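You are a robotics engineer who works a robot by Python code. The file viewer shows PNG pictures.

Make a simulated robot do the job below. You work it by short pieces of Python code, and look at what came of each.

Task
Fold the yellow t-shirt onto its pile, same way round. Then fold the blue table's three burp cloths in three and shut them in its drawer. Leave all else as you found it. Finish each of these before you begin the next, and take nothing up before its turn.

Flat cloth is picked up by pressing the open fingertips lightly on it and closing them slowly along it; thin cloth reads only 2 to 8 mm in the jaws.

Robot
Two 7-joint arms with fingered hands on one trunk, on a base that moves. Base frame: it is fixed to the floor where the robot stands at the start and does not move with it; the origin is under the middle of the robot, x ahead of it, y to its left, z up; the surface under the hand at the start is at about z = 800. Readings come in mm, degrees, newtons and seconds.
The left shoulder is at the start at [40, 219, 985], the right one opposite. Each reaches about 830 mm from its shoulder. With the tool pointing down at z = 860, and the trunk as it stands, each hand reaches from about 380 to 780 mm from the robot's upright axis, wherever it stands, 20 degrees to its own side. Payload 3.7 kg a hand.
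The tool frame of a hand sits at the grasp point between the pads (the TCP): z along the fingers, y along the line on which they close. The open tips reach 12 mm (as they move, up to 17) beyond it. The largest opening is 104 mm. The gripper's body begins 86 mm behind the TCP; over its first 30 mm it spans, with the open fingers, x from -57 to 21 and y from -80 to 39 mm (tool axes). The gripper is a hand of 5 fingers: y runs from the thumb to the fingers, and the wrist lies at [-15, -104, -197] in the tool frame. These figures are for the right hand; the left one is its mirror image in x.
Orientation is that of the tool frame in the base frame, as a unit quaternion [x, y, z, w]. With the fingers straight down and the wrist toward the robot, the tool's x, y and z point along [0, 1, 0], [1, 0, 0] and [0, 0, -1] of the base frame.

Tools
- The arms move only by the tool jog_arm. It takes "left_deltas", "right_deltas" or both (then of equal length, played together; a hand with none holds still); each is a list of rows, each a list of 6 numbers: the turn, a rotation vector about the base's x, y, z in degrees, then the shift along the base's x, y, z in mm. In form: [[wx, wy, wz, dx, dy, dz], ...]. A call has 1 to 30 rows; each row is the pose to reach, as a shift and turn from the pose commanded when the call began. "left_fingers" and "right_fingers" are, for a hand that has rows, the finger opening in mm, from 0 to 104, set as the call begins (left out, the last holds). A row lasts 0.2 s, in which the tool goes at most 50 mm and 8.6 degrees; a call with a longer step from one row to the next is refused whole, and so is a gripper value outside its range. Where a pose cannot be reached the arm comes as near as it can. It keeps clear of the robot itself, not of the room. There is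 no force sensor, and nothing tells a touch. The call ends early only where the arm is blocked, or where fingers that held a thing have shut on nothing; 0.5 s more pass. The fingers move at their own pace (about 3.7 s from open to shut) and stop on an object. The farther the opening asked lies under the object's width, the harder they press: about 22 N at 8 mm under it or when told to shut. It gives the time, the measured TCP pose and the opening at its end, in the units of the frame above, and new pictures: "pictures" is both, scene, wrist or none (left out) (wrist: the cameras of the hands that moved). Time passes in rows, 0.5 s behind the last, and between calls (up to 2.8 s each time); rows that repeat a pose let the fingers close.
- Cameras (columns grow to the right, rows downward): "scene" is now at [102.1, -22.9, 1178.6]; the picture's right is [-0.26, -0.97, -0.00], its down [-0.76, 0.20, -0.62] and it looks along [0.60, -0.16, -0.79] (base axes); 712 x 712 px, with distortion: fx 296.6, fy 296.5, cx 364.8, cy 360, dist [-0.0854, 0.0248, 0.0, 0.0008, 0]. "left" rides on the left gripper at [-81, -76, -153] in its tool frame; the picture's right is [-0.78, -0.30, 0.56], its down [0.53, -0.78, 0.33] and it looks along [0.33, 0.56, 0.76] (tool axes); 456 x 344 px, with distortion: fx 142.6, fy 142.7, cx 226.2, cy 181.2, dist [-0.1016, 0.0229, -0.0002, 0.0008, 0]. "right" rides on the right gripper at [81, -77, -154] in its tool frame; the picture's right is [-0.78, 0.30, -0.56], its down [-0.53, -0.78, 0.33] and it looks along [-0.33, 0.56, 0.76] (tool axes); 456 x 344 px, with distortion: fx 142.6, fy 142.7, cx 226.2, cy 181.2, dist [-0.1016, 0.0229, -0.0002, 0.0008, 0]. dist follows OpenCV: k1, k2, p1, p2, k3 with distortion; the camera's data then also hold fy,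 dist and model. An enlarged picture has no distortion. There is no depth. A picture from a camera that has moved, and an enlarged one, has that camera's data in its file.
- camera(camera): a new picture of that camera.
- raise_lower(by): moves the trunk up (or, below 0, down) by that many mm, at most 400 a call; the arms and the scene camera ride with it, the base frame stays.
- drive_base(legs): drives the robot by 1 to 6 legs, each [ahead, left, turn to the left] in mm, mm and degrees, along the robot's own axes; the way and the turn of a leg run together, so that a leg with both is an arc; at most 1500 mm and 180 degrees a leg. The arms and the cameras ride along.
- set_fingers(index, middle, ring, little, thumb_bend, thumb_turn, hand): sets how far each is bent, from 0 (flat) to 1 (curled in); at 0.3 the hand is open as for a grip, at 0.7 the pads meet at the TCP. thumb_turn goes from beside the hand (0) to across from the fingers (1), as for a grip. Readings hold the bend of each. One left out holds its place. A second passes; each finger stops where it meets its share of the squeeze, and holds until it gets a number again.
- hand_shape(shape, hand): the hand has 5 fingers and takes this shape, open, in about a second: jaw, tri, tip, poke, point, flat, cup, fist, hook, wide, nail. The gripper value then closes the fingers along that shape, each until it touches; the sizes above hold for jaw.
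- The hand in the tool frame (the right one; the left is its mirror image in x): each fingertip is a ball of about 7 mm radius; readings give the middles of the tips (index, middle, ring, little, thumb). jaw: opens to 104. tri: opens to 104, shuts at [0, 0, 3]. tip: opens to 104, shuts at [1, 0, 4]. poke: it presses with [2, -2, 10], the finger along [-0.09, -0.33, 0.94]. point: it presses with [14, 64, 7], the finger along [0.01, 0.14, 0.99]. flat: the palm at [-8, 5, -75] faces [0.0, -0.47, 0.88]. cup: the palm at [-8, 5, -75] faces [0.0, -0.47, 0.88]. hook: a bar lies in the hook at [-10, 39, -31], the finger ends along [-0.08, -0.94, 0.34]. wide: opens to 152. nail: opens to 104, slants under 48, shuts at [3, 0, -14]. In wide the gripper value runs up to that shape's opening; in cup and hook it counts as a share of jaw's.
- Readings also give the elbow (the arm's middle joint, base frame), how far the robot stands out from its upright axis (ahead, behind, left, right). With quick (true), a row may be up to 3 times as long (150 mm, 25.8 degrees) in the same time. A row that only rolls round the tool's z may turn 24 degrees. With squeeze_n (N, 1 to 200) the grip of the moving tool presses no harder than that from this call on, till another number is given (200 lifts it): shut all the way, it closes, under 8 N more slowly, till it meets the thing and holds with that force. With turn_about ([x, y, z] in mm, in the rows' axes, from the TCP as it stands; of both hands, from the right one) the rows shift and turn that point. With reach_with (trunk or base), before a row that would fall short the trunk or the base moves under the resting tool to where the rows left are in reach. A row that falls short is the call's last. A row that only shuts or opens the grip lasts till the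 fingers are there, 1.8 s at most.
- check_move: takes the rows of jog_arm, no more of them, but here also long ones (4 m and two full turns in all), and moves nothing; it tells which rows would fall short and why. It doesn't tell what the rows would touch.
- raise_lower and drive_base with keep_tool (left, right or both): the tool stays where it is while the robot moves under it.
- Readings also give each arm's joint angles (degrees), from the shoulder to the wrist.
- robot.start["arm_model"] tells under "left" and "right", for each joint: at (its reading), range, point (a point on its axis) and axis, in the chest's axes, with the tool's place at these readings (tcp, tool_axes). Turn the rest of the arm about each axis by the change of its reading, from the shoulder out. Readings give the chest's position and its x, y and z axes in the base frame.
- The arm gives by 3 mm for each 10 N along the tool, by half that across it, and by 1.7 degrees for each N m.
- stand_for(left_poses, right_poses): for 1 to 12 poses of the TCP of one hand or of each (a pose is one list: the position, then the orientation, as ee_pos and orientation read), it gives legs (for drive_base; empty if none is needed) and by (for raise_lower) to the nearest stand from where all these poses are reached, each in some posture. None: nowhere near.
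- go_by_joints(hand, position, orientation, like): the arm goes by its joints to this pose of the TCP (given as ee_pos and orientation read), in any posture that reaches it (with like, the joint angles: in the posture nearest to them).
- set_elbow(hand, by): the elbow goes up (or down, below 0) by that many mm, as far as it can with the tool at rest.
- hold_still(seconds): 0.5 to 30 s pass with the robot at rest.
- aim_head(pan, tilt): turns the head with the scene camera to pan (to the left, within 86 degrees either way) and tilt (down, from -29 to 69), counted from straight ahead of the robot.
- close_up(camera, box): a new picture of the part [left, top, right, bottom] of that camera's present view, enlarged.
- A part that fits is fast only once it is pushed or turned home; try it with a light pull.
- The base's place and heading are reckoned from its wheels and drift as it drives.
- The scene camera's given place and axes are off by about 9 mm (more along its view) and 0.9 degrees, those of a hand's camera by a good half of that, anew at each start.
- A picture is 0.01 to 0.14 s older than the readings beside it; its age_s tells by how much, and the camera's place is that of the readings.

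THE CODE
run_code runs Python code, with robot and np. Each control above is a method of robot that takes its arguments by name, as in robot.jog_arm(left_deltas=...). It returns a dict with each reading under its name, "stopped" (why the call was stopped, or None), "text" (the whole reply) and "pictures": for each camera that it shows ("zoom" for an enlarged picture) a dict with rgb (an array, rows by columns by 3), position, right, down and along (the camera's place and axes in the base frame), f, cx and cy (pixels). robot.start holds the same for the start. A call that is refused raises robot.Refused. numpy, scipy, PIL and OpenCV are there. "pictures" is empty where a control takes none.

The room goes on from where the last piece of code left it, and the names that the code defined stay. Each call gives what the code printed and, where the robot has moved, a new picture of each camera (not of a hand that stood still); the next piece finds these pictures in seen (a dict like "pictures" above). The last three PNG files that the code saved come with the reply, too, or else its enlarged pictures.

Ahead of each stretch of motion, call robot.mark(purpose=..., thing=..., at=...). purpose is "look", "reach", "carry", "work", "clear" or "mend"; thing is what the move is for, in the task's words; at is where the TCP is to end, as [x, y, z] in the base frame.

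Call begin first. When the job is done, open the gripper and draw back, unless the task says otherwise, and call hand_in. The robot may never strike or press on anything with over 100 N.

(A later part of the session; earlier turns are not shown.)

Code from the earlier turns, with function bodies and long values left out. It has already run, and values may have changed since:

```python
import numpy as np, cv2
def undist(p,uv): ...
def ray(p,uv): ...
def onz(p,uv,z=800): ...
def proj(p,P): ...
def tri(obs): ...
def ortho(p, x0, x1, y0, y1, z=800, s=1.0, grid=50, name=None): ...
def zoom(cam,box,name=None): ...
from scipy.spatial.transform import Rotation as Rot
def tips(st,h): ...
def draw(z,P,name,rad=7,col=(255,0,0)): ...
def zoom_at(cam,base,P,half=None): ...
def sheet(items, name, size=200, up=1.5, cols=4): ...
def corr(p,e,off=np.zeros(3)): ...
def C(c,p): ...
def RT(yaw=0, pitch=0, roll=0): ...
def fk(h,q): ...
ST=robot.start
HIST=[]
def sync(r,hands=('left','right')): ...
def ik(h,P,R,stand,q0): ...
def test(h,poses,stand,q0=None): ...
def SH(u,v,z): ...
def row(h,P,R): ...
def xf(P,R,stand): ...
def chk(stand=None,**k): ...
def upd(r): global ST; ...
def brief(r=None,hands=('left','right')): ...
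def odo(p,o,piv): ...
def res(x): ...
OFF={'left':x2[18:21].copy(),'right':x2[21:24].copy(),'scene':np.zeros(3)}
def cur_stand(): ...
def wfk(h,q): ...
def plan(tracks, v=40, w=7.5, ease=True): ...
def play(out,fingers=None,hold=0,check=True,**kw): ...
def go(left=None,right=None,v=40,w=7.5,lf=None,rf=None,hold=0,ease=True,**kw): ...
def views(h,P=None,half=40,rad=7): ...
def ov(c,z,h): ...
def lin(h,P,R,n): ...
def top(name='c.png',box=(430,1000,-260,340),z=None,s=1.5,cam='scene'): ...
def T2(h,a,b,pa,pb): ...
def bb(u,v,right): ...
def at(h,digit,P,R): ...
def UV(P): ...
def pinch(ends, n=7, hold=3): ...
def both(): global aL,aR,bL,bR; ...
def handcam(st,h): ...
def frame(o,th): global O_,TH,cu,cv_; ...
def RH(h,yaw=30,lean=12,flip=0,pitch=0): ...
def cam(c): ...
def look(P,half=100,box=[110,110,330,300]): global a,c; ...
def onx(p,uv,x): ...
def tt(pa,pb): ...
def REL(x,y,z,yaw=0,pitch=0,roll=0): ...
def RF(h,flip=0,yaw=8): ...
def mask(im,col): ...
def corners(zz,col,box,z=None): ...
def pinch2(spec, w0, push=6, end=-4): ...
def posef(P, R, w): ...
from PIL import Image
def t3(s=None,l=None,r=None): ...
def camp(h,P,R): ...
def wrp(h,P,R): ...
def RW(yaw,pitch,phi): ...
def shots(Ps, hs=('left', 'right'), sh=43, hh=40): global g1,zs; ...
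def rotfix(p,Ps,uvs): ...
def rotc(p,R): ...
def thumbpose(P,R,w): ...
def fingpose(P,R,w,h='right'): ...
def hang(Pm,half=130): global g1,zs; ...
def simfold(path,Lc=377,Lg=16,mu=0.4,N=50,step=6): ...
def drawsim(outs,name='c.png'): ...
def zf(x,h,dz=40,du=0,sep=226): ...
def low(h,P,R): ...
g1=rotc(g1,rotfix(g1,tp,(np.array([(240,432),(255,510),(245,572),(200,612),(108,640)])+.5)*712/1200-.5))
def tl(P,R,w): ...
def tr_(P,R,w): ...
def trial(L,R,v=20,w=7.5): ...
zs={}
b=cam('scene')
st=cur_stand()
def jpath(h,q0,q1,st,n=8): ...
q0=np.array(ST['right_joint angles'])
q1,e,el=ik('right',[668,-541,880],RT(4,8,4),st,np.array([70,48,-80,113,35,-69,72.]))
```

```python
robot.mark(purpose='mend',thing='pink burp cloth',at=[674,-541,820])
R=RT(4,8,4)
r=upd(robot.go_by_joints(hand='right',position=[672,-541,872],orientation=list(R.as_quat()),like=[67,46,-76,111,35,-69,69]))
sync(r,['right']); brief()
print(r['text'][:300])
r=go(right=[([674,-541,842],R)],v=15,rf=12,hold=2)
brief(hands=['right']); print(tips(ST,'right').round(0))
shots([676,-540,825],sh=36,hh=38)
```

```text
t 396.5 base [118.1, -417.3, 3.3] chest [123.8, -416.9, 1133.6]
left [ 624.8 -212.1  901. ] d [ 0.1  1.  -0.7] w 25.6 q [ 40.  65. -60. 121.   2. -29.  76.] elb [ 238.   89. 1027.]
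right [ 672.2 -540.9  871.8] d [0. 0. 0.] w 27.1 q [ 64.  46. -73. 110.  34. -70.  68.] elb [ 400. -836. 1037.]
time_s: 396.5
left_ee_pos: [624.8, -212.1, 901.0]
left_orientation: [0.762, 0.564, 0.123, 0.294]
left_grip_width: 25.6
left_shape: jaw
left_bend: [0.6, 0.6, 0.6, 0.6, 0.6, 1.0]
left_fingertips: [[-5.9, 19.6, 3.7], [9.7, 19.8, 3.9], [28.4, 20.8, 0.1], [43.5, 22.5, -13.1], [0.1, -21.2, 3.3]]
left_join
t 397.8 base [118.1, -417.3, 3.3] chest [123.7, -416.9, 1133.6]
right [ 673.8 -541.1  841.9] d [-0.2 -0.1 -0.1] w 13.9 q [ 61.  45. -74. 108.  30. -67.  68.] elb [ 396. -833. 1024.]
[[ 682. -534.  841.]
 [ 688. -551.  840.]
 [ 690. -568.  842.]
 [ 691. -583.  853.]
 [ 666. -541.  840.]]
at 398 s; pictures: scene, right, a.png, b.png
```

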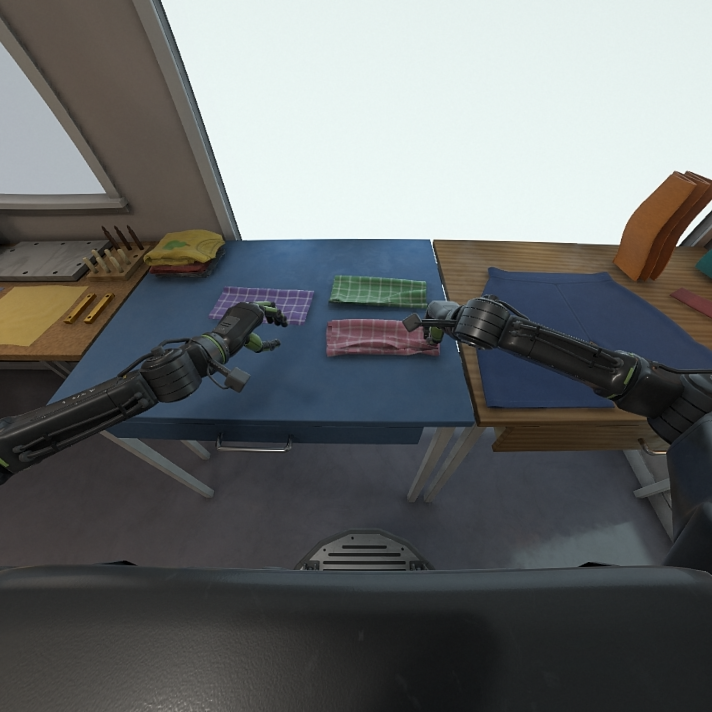

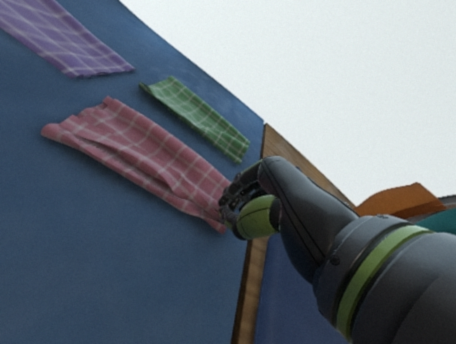

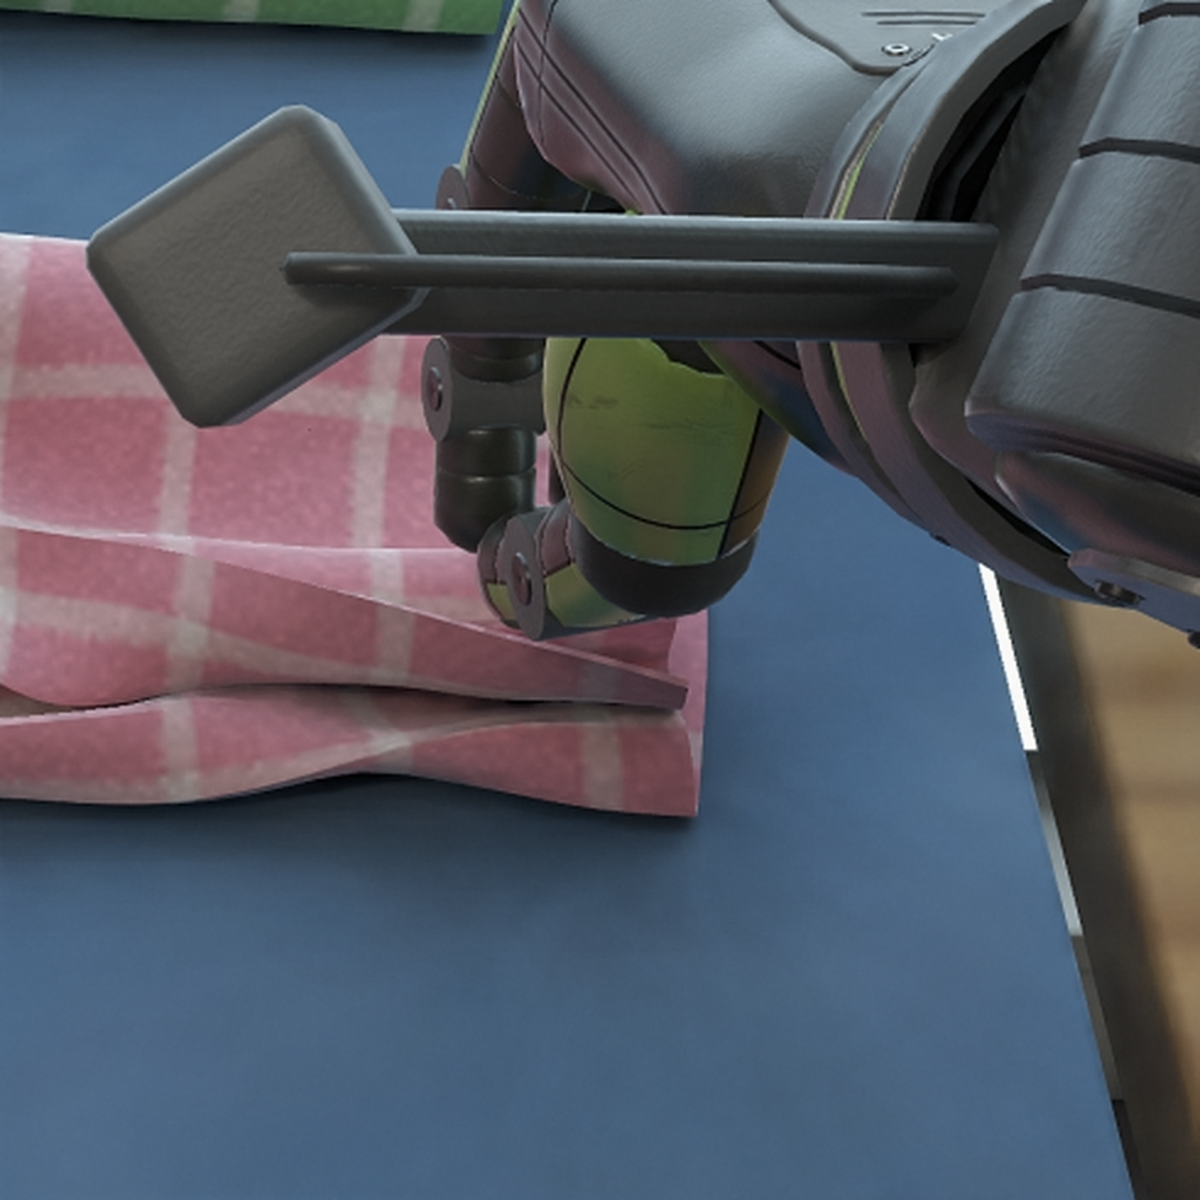

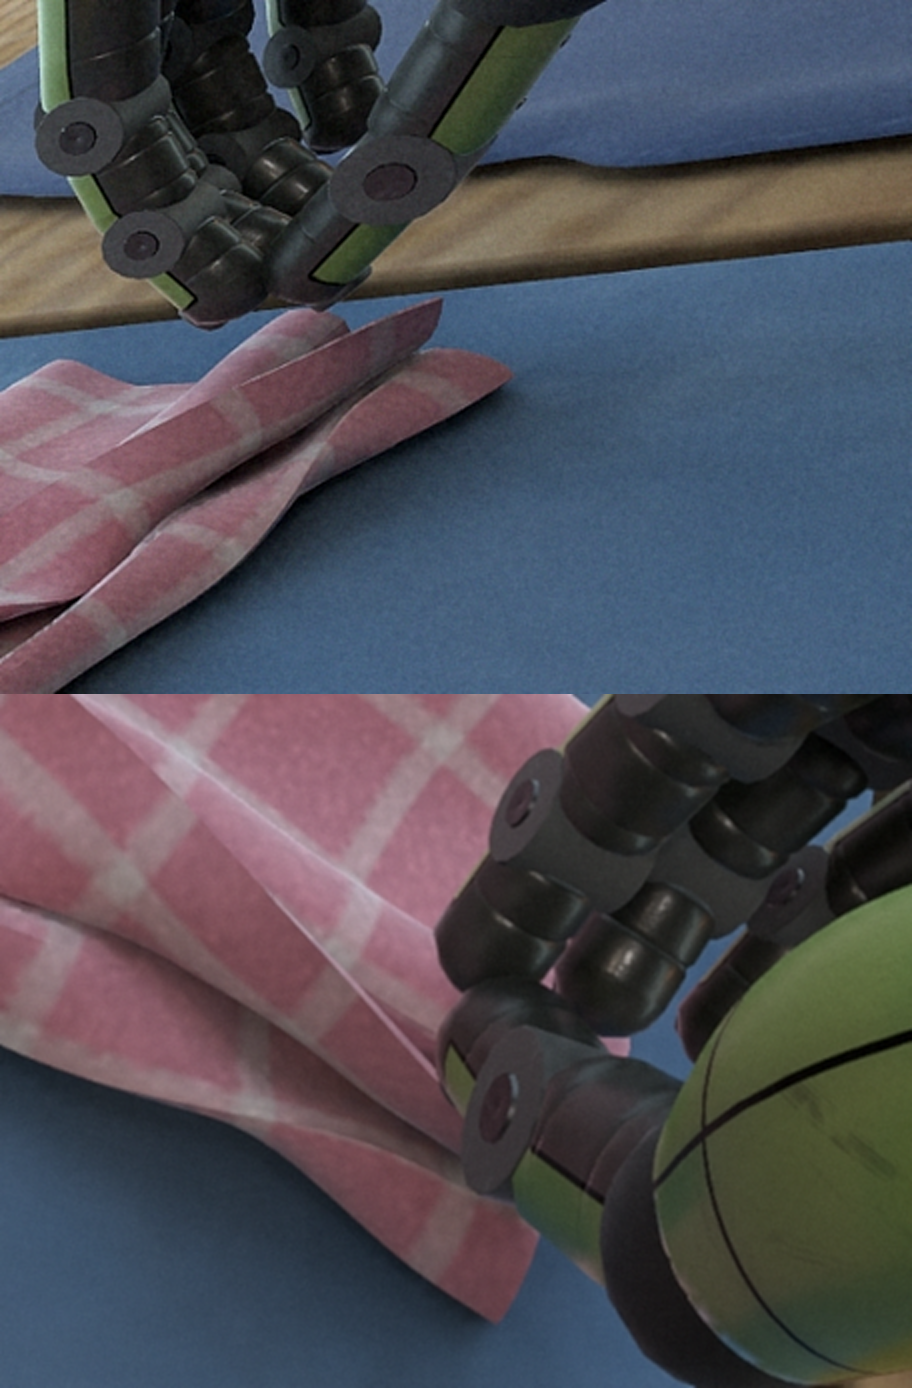

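```python
print(ST['right_fingertips'],ST['right_bend'],ST['right_grip_width'])
r=robot.camera(camera='left'); print(r.get('right_fingertips'),r.get('right_bend'),r.get('right_grip_width'))
# strip corner
print('corner',t3(s=(686,686),l=(441,298)))
print('stripe2 on edge',t3(s=(385,603),l=(232,389),r=(338,987)))
print('thumb joint',t3(s=(519,574),l=(391,181),r=(497,1108)))
print('index joint',t3(s=(436,388),l=(77,139),r=(521,803)))
print('index tip',t3(s=(485,505),l=(222,283),r=(497,940)))
print('thumb tip',t3(s=(522,578),l=(308,268),r=(500,1040)))
T=tips(ST,'right')
for nm,g in (('s',g1),('l',zs['left']),('r',zs['right'])):
    uv=proj(g,T); print(nm,(uv*(1200/712 if nm=='s' else 2)+([0,694] if nm=='r' else [0,0])).round(0).tolist())
```

```text
[[6.6, 8.6, 2.7], [-10.7, 12.8, 2.6], [-28.3, 14.2, 0.1], [-42.0, 16.1, -12.3], [0.7, -7.7, 1.3]] [0.7, 0.66, 0.66, 0.65, 0.65, 1.0] 13.9
None None None
corner (array([ 674.2, -557.2,  818.4]), [3.0, 3.0])
stripe2 on edge (array([ 680.3, -517.5,  823.3]), [2.0, 4.0, 4.8])
thumb joint (array([ 656.5, -527.8,  857.1]), [1.6, 3.9, 3.6])
index joint (array([ 679.7, -511.5,  876.8]), [8.4, 16.6, 8.2])
index tip (array([ 685.7, -528.2,  840.5]), [2.4, 5.2, 4.0])
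thumb tip (array([ 674.2, -532.7,  839.6]), [3.1, 5.0, 3.7])
s [[535.0, 507.0], [655.0, 485.0], [784.0, 470.0], [907.0, 409.0], [596.0, 601.0]]
l [[297.0, 266.0], [333.0, 227.0], [387.0, 177.0], [427.0, 86.0], [426.0, 240.0]]
r [[516.0, 955.0], [639.0, 994.0], [763.0, 1049.0], [918.0, 1070.0], [520.0, 1107.0]]
at 398 s; pictures: none, as the robot has not moved
```

```python
R=RT(4,8,4)
r=go(right=[([670,-541,838],R),([670,-541,821],R)],v=[3,7],rf=17,hold=1,ease=False)
brief(hands=['right']); print(tips(ST,'right').round(0),ST['right_fingertips'])
shots([676,-535,820],sh=26,hh=38)
```

```text
t 399.1 base [118.1, -417.3, 3.3] chest [123.7, -416.9, 1133.6]
right [ 669.1 -541.   821.3] d [-0.9  0.   0.3] w 16.8 q [ 58.  45. -75. 108.  27. -65.  70.] elb [ 391. -832. 1014.]
[[ 684. -534.  820.]
 [ 685. -551.  819.]
 [ 687. -568.  821.]
 [ 689. -583.  833.]
 [ 654. -542.  816.]] [[5.8, 15.3, 4.2], [-11.4, 15.0, 3.6], [-27.8, 16.0, 0.1], [-42.8, 18.3, -12.3], [0.0, -16.1, 2.8]]
at 399 s; pictures: scene, right, a.png, b.png
```

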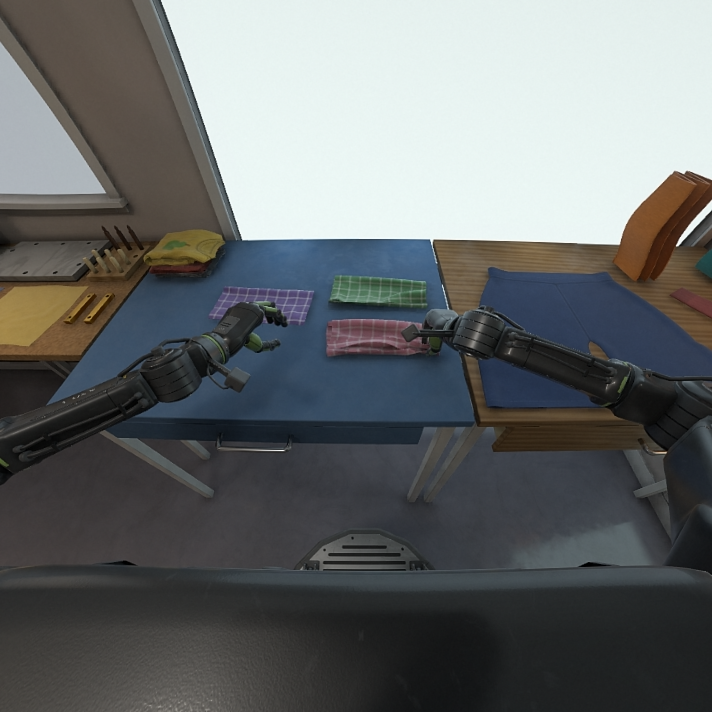

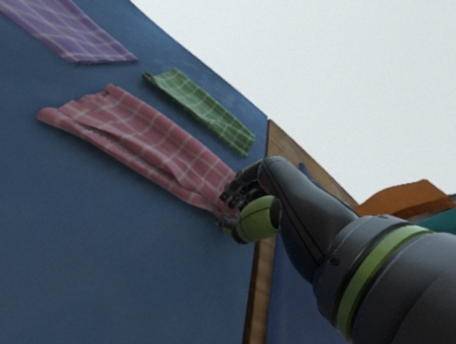

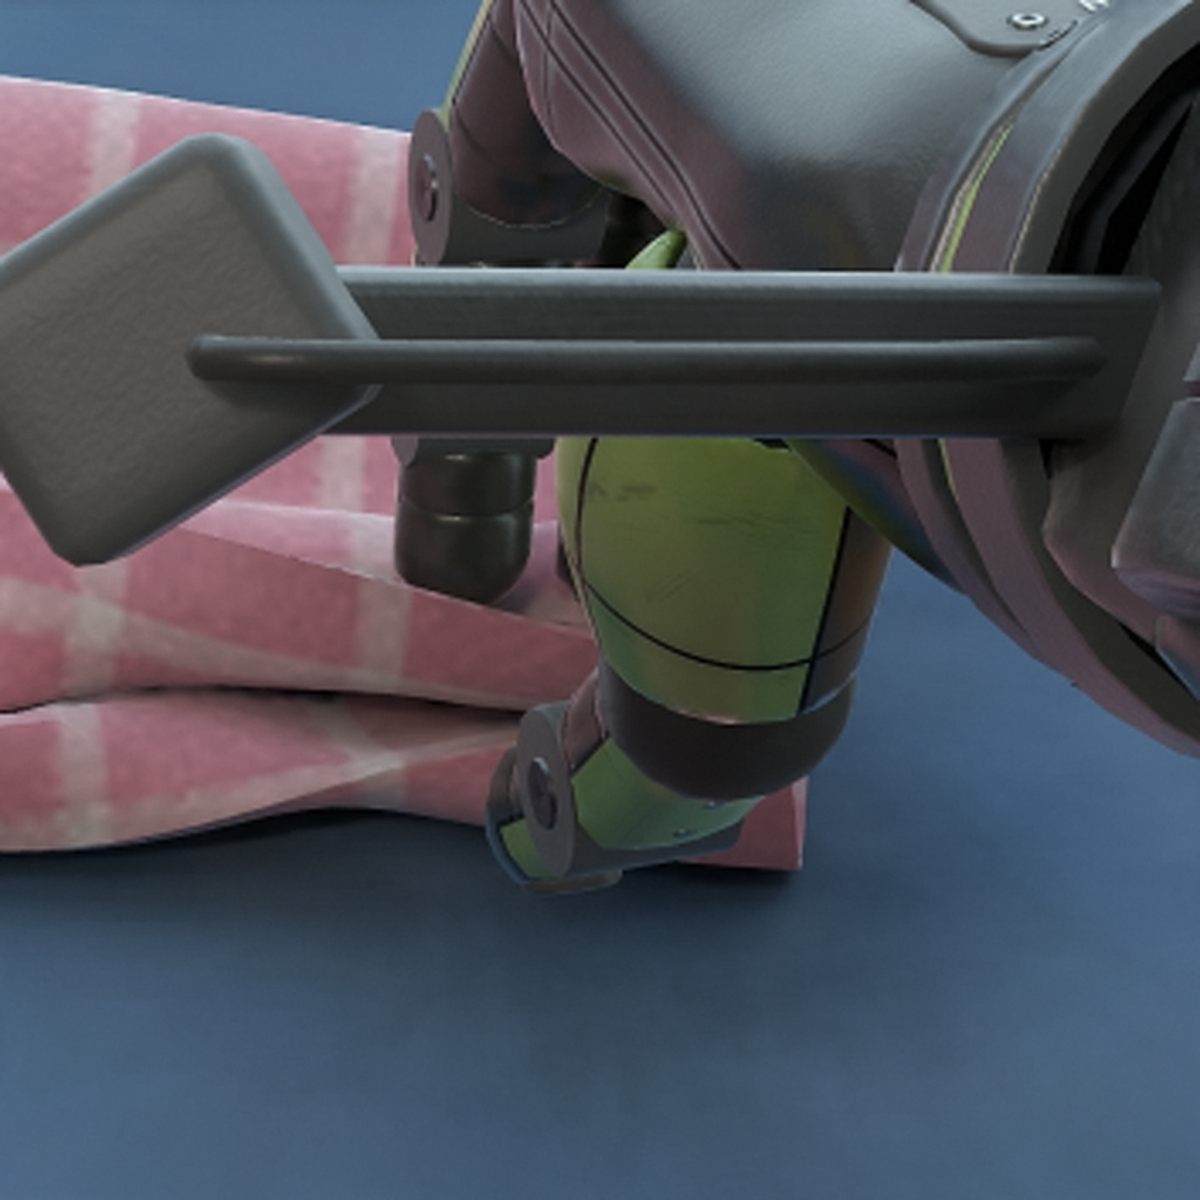

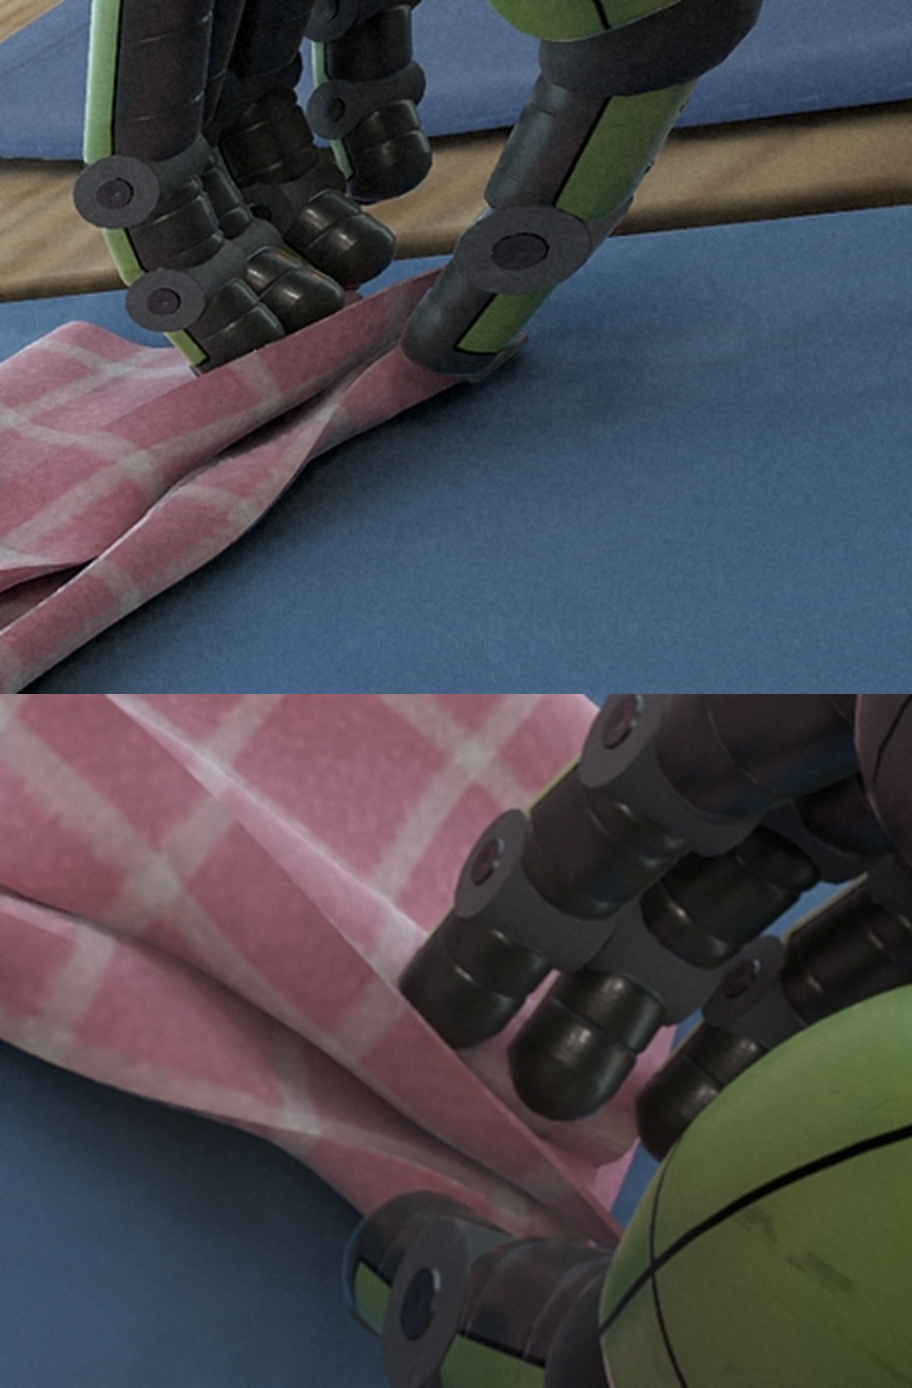

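```python
print('fold stripe',t3(s=(370,765),l=(333,412),r=(300,1135)))
print('edge stripe',t3(s=(380,580),l=(236,362),r=(380,975)))
print('strip base',t3(s=(380,690),l=(275,398),r=(335,1055)))
print('thumb tip',t3(s=(555,812),l=(445,330),r=(410,1262)))
print('index tip',t3(s=(463,540),l=(243,335),r=(462,990)))
print('mid tip',t3(l=(308,297),r=(568,1062)))
```

```text
fold stripe (array([ 668.1, -519.1,  808.4]), [2.1, 4.5, 4.8])
edge stripe (array([ 683.5, -518.3,  820. ]), [1.7, 4.2, 3.2])
strip base (array([ 677.6, -519.4,  810.8]), [2.4, 5.2, 3.8])
thumb tip (array([ 657.6, -534.4,  816.3]), [2.3, 5.9, 4.4])
index tip (array([ 687.8, -527.1,  821.4]), [1.7, 4.6, 4.1])
mid tip (array([ 689.8, -545.4,  819.7]), [3.9, 3.9])
at 399 s; pictures: none, as the robot has not moved
```

```python
R=RT(4,3,4)
play({'right':[(np.array([672.,-541,819]),RT(4,5,4)),(np.array([674.5,-541,816]),R),(np.array([675.5,-541,815]),R)]},{'right':0},hold=4)
brief(hands=['right']); print(ST['right_fingertips'])
go(right=[([675,-541,835],RT(4,5,4)),([680,-538,868],RT(10,18,8))],v=[8,14])
brief(hands=['right'])
shots([680,-470,835],sh=60,hh=70)
```

```text
t 400.9 base [118.1, -417.3, 3.3] chest [123.6, -416.8, 1133.6]
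right [ 674.8 -541.   815.7] d [-0.7  0.   0.7] w 0.0 q [ 60.  43. -75. 103.  34. -66.  65.] elb [ 401. -824. 1018.]
[[6.4, 0.9, 2.9], [-13.7, 1.0, 4.2], [-27.3, -0.4, -0.2], [-43.4, 1.9, -11.9], [-1.8, -4.0, 2.3]]
t 402.6 base [118.1, -417.3, 3.3] chest [123.5, -417.0, 1133.6]
right [ 679.  -538.2  868.4] d [-1.  -0.2  0.4] w 0.0 q [ 59.  51. -73. 112.  24. -54.  68.] elb [ 374. -857. 1027.]
at 404 s; pictures: scene, right, a.png, b.png
```

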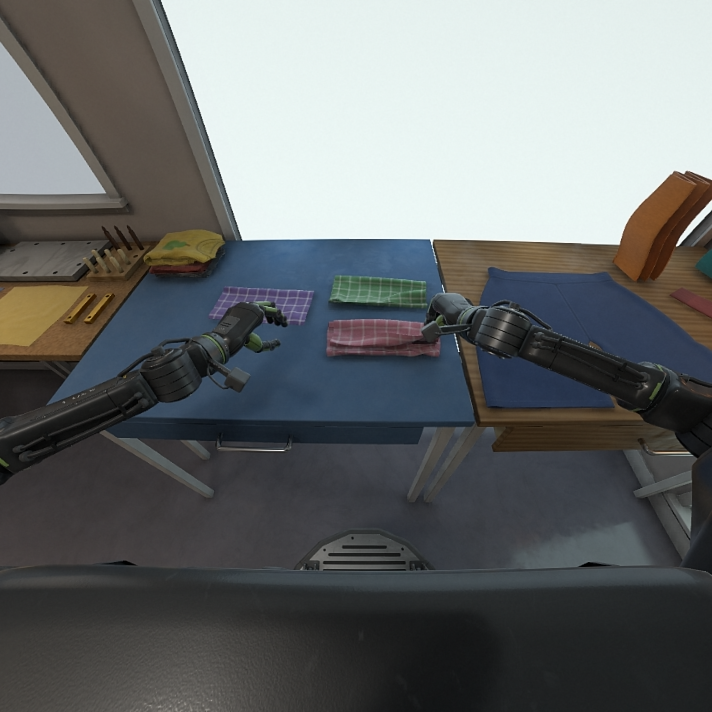

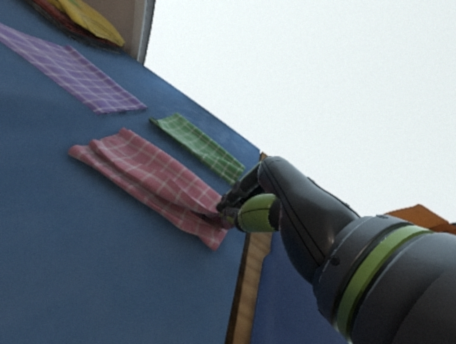

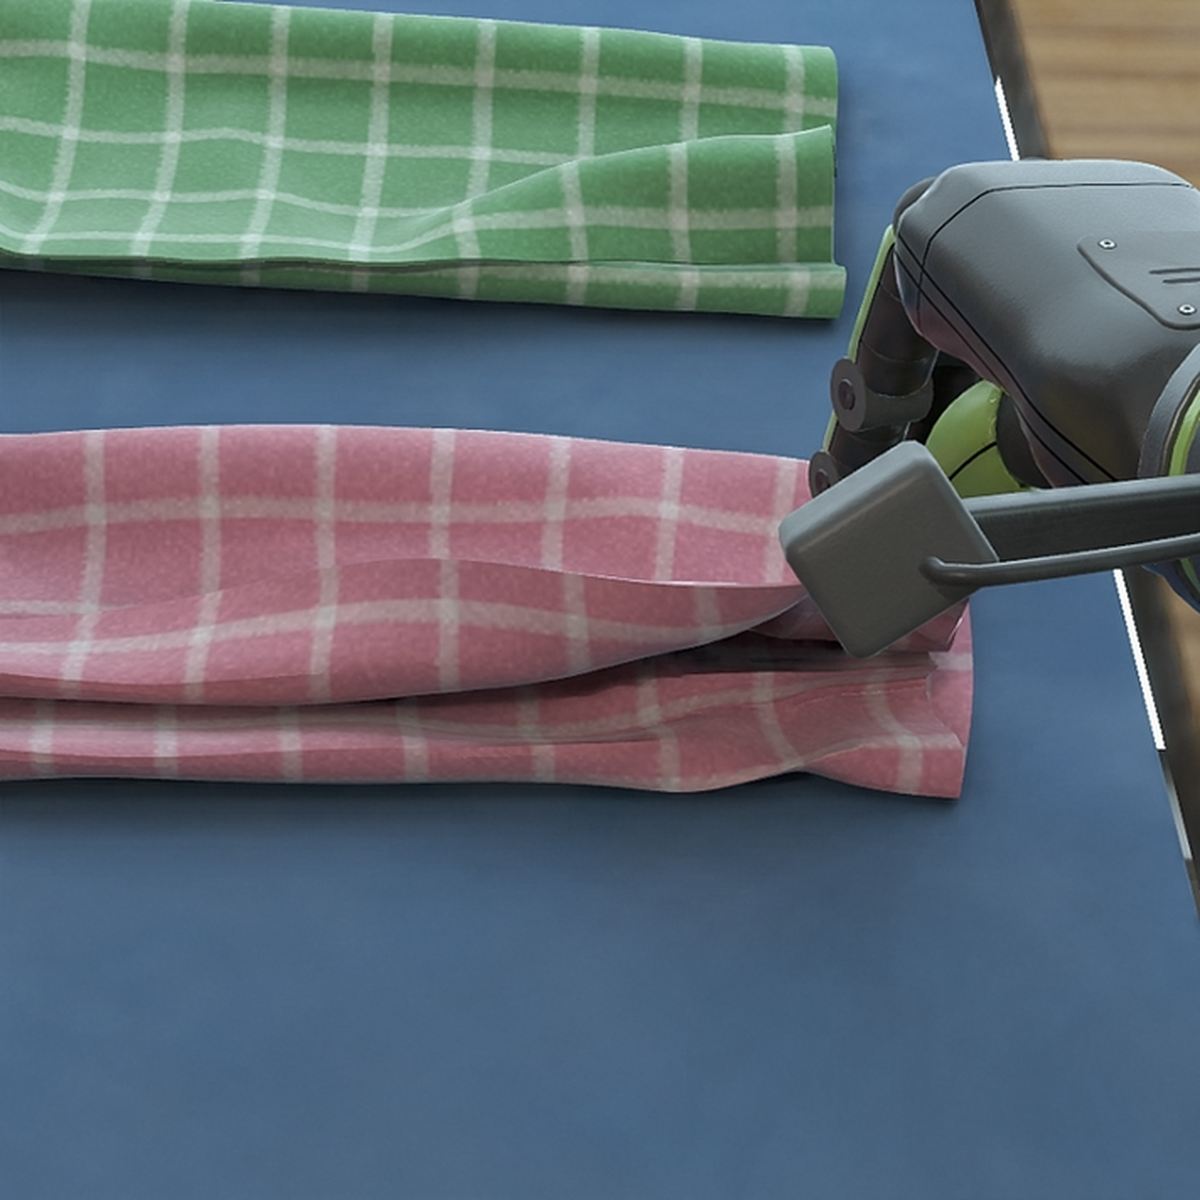

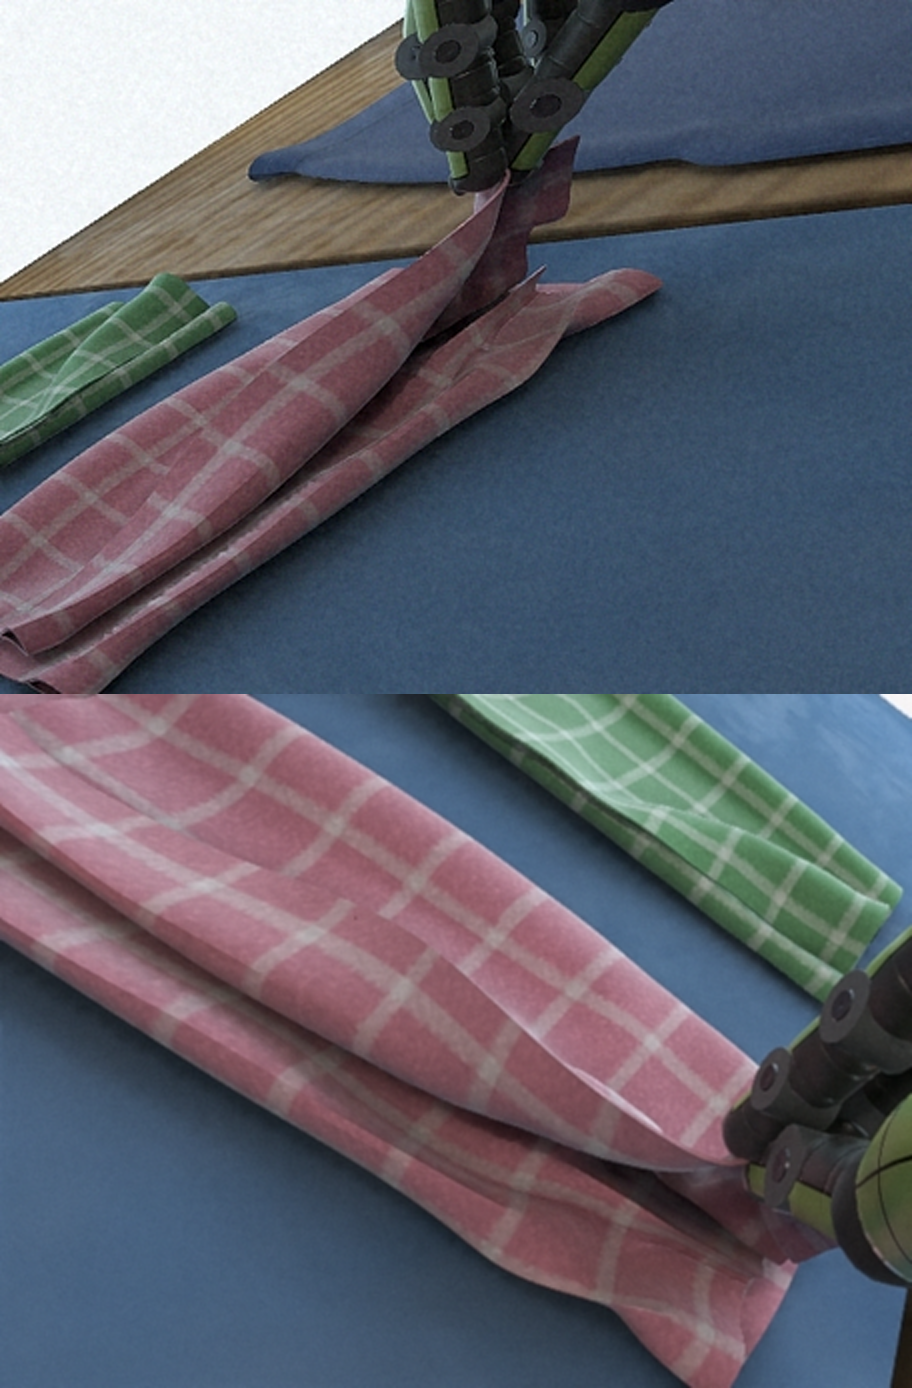

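```python
robot.mark(purpose='mend',thing='pink burp cloth',at=[628,-530,925])
print(trial(None,[([650,-538,885],RT(16,30,12)),([628,-530,925],RT(22,38,16))]))
go(right=[([650,-538,885],RT(16,30,12)),([628,-530,925],RT(22,38,16))],v=14)
brief(hands=['right'])
shots([670,-410,850],sh=70,hh=80)
```

```text
(6, 'every row is in reach')
t 406.5 base [118.1, -417.3, 3.3] chest [123.1, -417.4, 1133.8]
right [ 627.2 -530.2  924.9] d [-0.8 -0.2 -0.1] w 0.0 q [ 44.  65. -63. 124.   3. -25.  79.] elb [ 301. -906. 1031.]
at 408 s; pictures: scene, right, a.png, b.png
```

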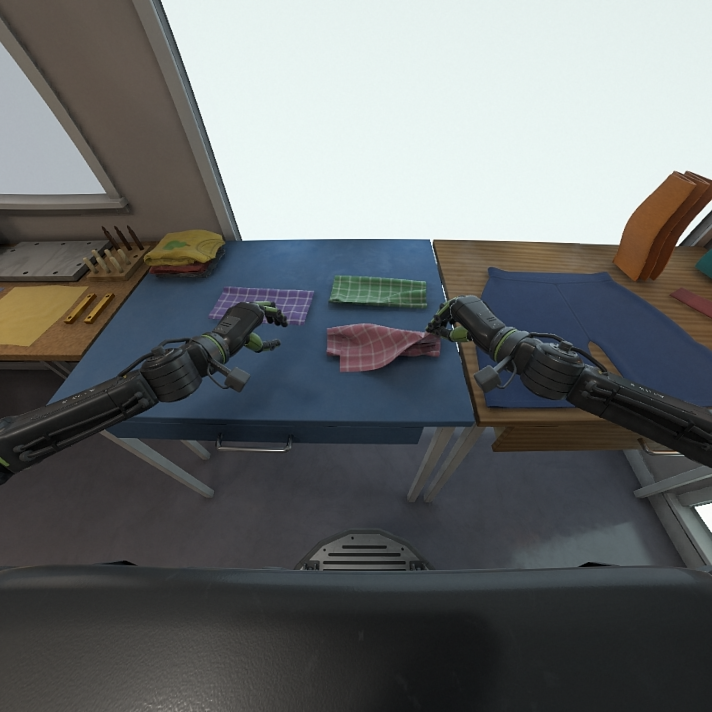

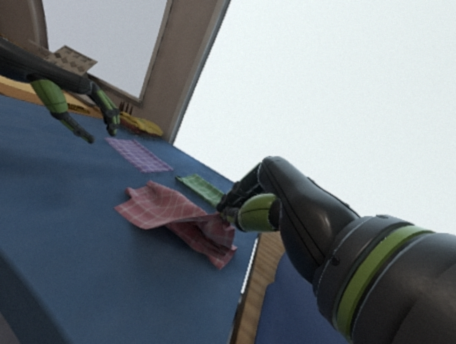

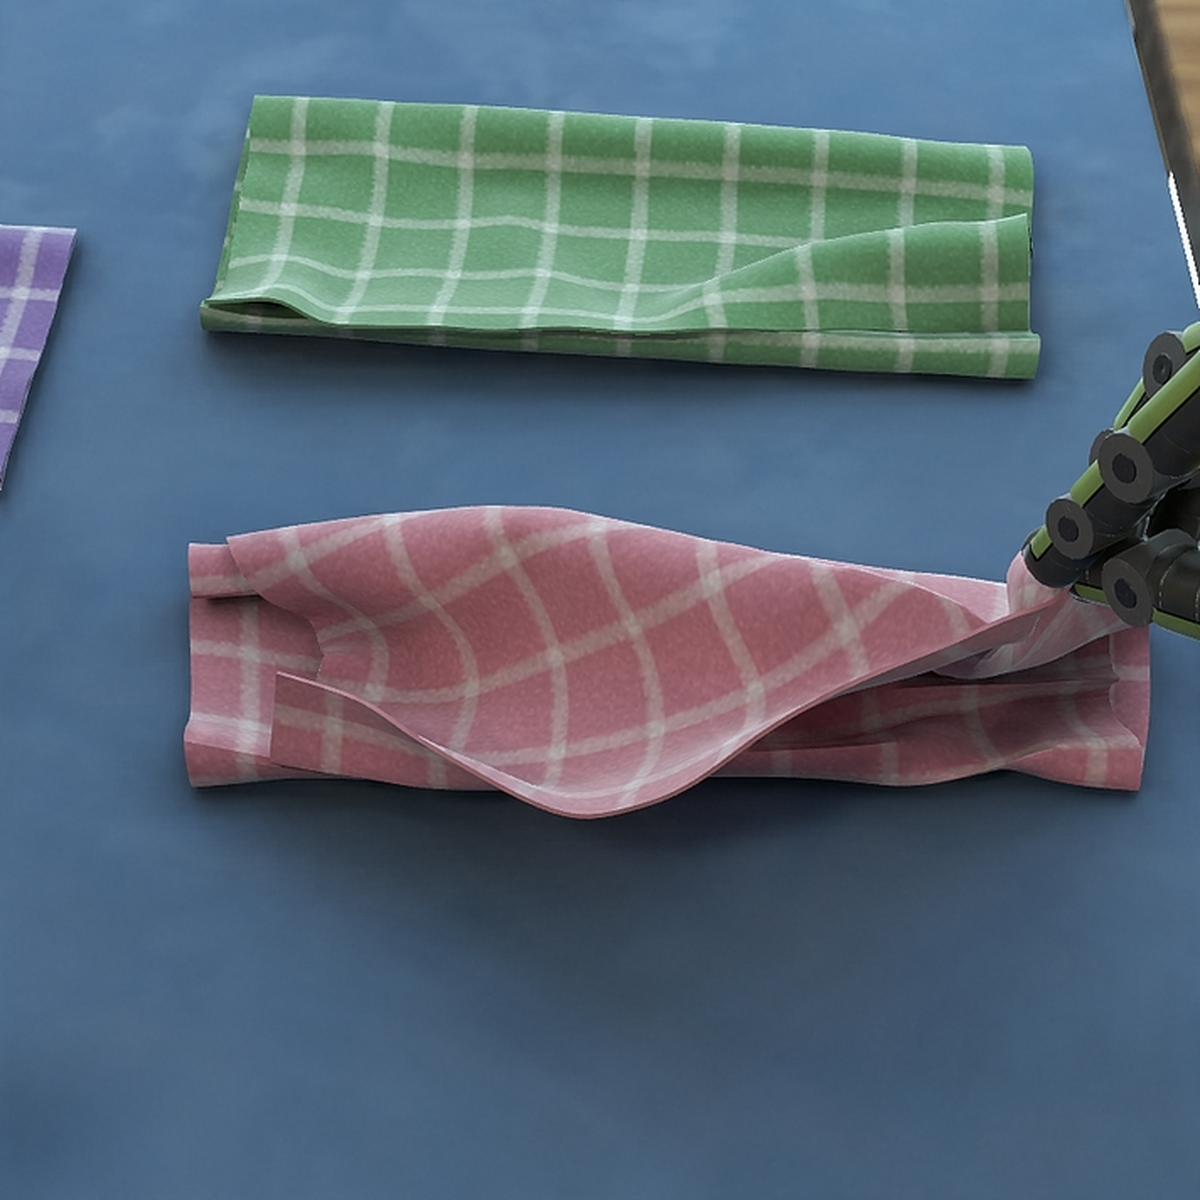

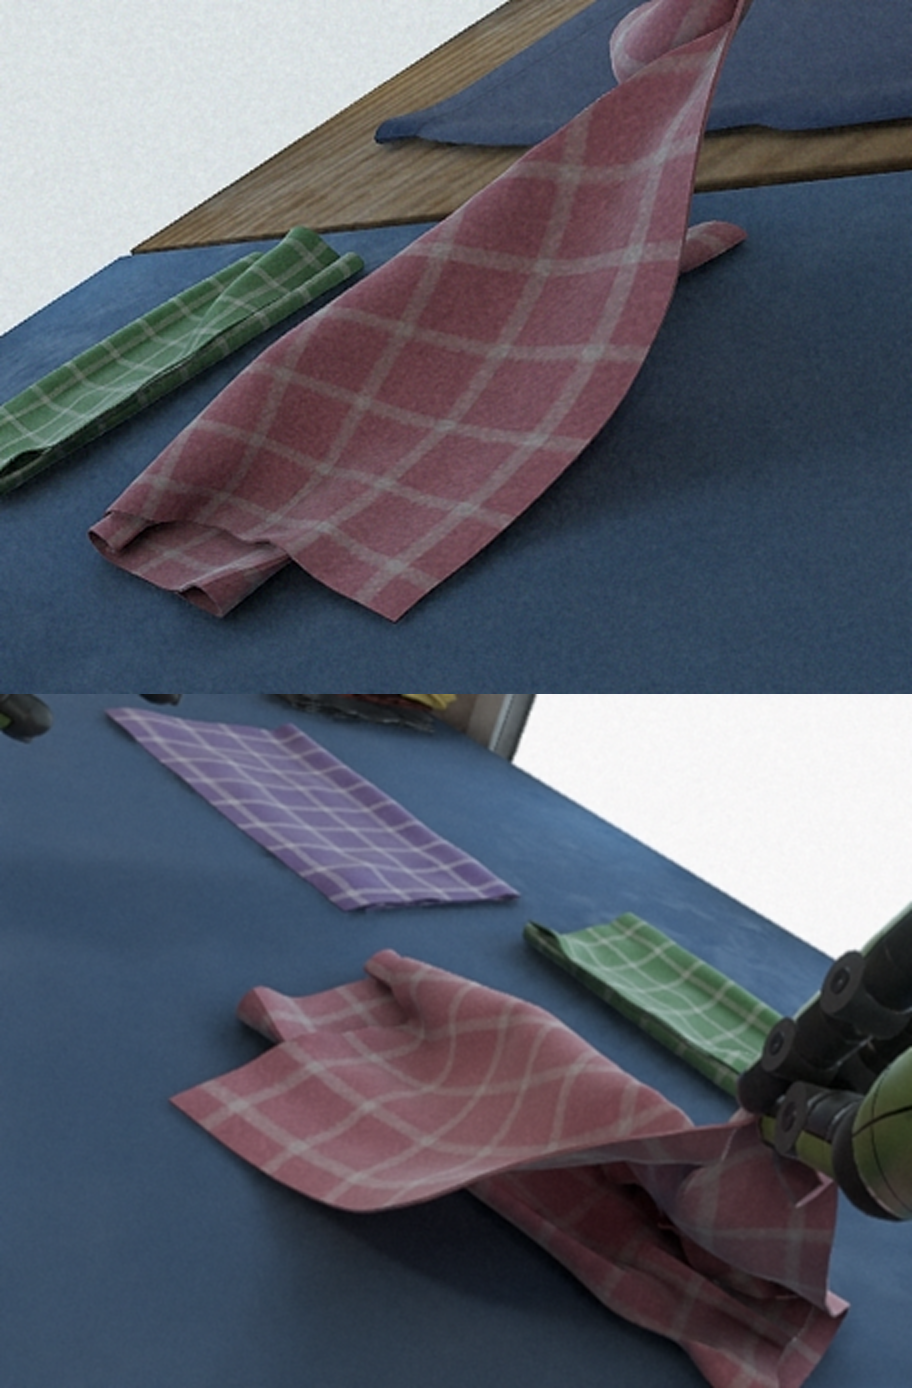

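```python
shots([640,-410,850],sh=70,hh=85)
```

```text
at 409 s; pictures: a.png, b.png
```

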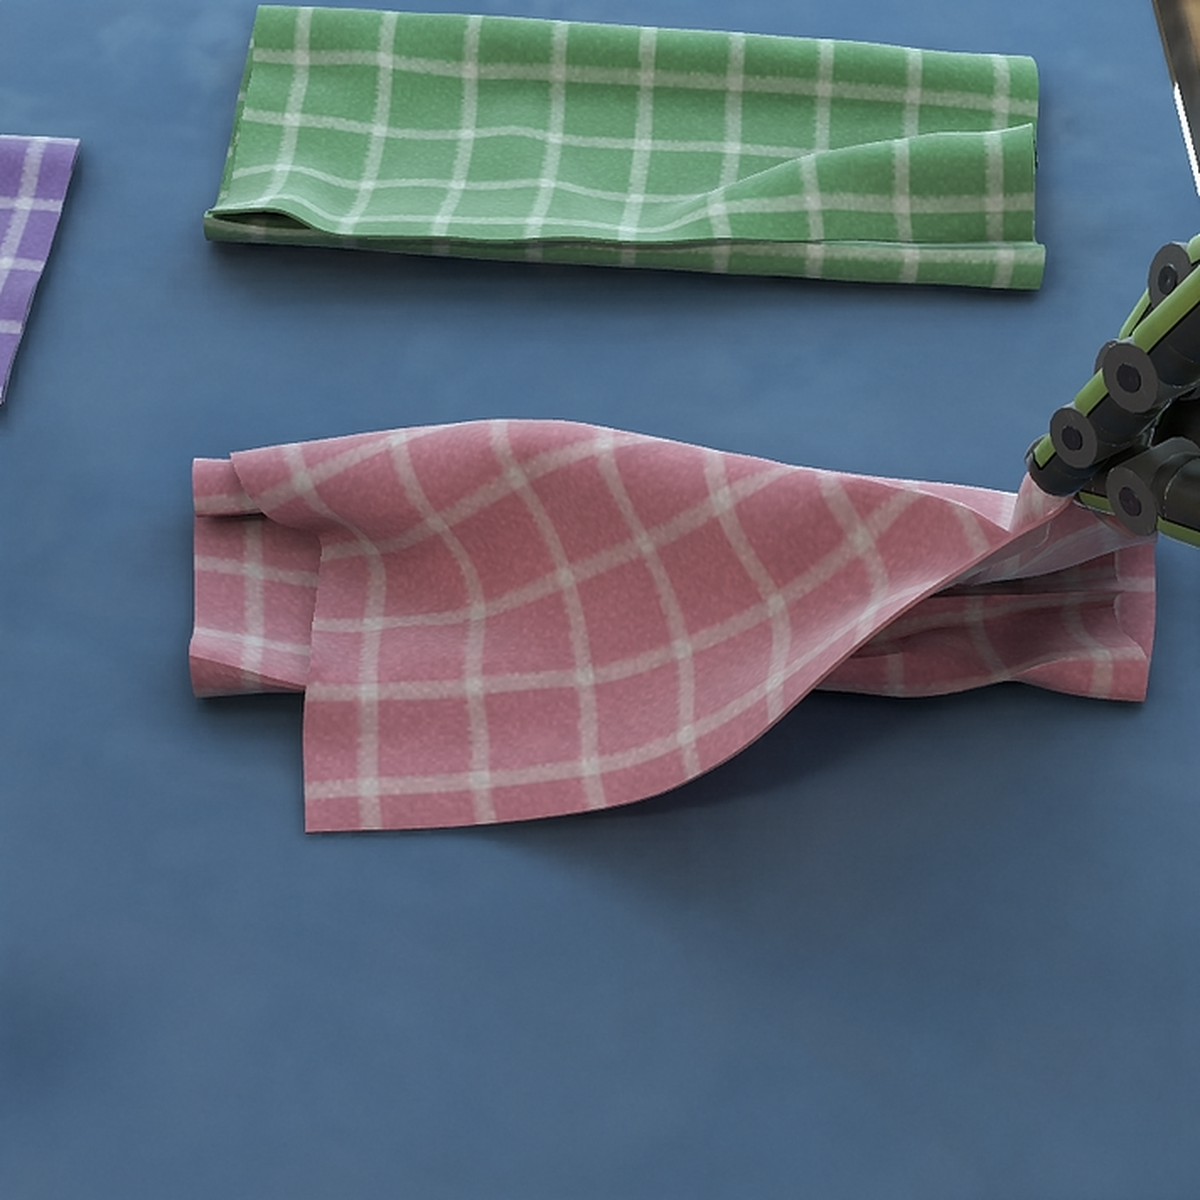

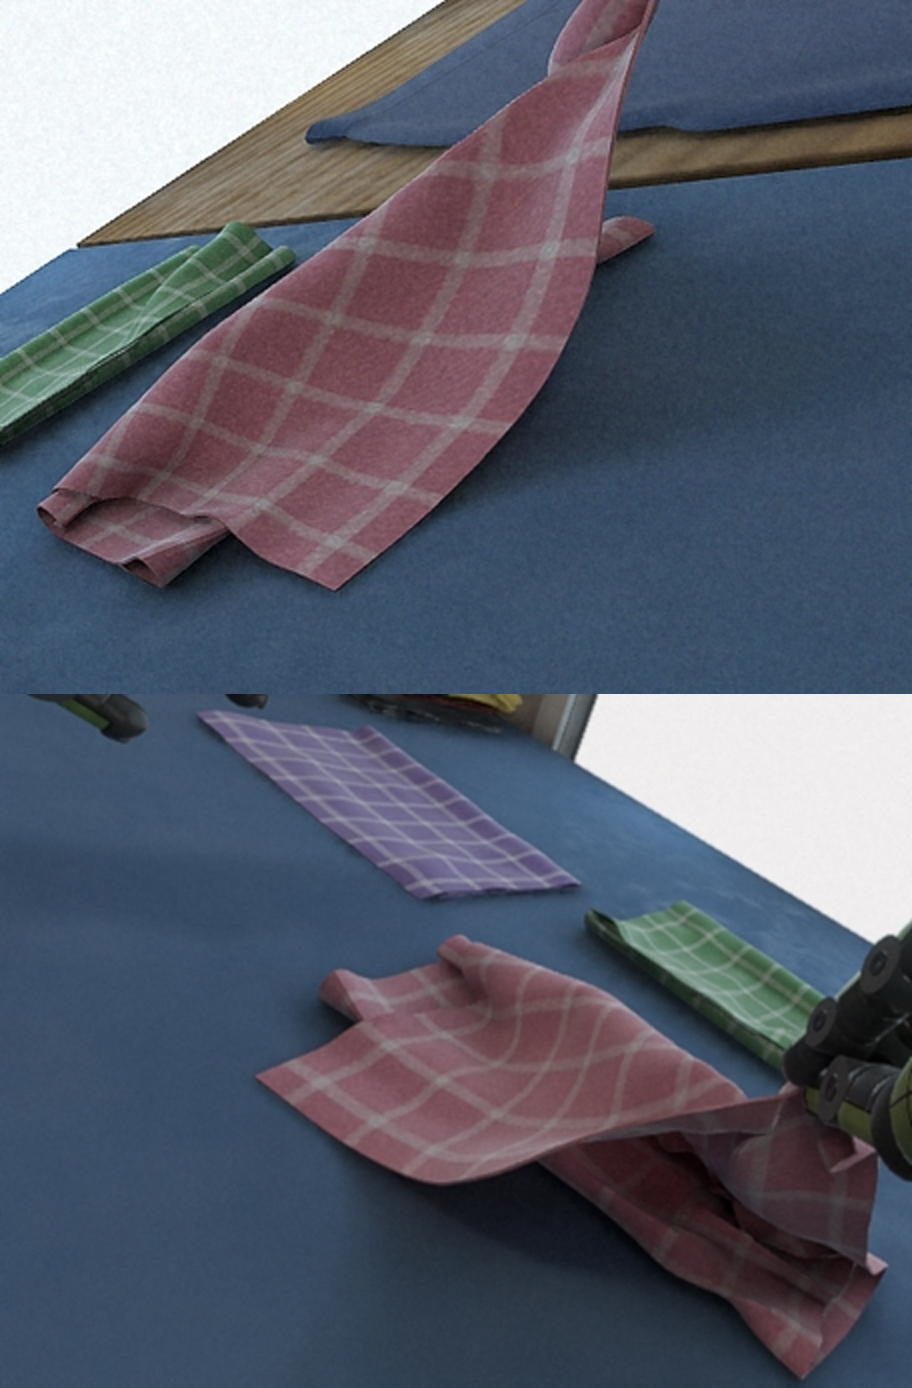

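```python
print('corner',t3(s=(305,832),l=(336,590),r=(255,1077)))
print('s1',t3(s=(370,830),l=(373,560),r=(290,1103)))
print('s2',t3(s=(486,824),l=(440,501),r=(348,1145)))
print('s3',t3(s=(597,808),l=(503,430),r=(411,1178)))
print('s4',t3(s=(695,777),l=(561,346),r=(478,1178)))
print('s5',t3(s=(773,723),l=(596,254),r=(545,1158)))
print('X11',t3(s=(367,786),l=(330,542),r=(318,1083)))
print('X21',t3(s=(480,779),l=(393,487),r=(376,1122)))
print('X31',t3(s=(592,768),l=(455,425),r=(436,1155)))
print('X41',t3(s=(686,736),l=(513,343),r=(497,1160)))
print('X12',t3(s=(369,692),l=(258,505),r=(384,1043)))
print('X22',t3(s=(474,688),l=(317,461),r=(439,1080)))
print('X32',t3(s=(586,680),l=(372,408),r=(495,1113)))
print('near fold left',t3(s=(196,697),l=(163,586),r=(318,993)))
print(tips(ST,'left').round(0))
for h in HIST[-400:]:
    pass
```

```text
corner (array([ 611.8, -338.3,  793.9]), [3.9, 2.6, 1.7])
s1 (array([ 613.9, -355.6,  793.3]), [4.0, 2.7, 1.8])
s2 (array([ 615.1, -386.4,  796.5]), [3.9, 2.8, 1.7])
s3 (array([ 615.6, -416.1,  805.4]), [4.4, 3.4, 2.0])
s4 (array([ 614.3, -440.8,  824. ]), [5.3, 2.2, 3.4])
s5 (array([ 615. , -459.4,  846.7]), [5.6, 1.5, 4.4])
X11 (array([ 625.8, -353.1,  796.7]), [3.6, 3.5, 1.2])
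X21 (array([ 627.6, -383.5,  799.5]), [3.6, 3.5, 1.3])
X31 (array([ 628. , -413.3,  806.4]), [3.9, 3.6, 1.4])
X41 (array([ 625.5, -438.2,  825. ]), [4.4, 2.8, 2.3])
X12 (array([ 652.1, -350.6,  804.6]), [3.6, 3.7, 0.8])
X22 (array([ 654.6, -380. ,  805.1]), [3.7, 3.1, 1.3])
X32 (array([ 655.7, -410. ,  809.8]), [4.0, 3.6, 1.2])
near fold left (array([ 654.5, -303. ,  797.2]), [4.2, 2.7, 1.8])
[[ 640. -223.  910.]
 [ 646. -208.  908.]
 [ 651. -190.  909.]
 [ 650. -172.  918.]
 [ 610. -209.  886.]]
at 409 s; pictures: none, as the robot has not moved
```

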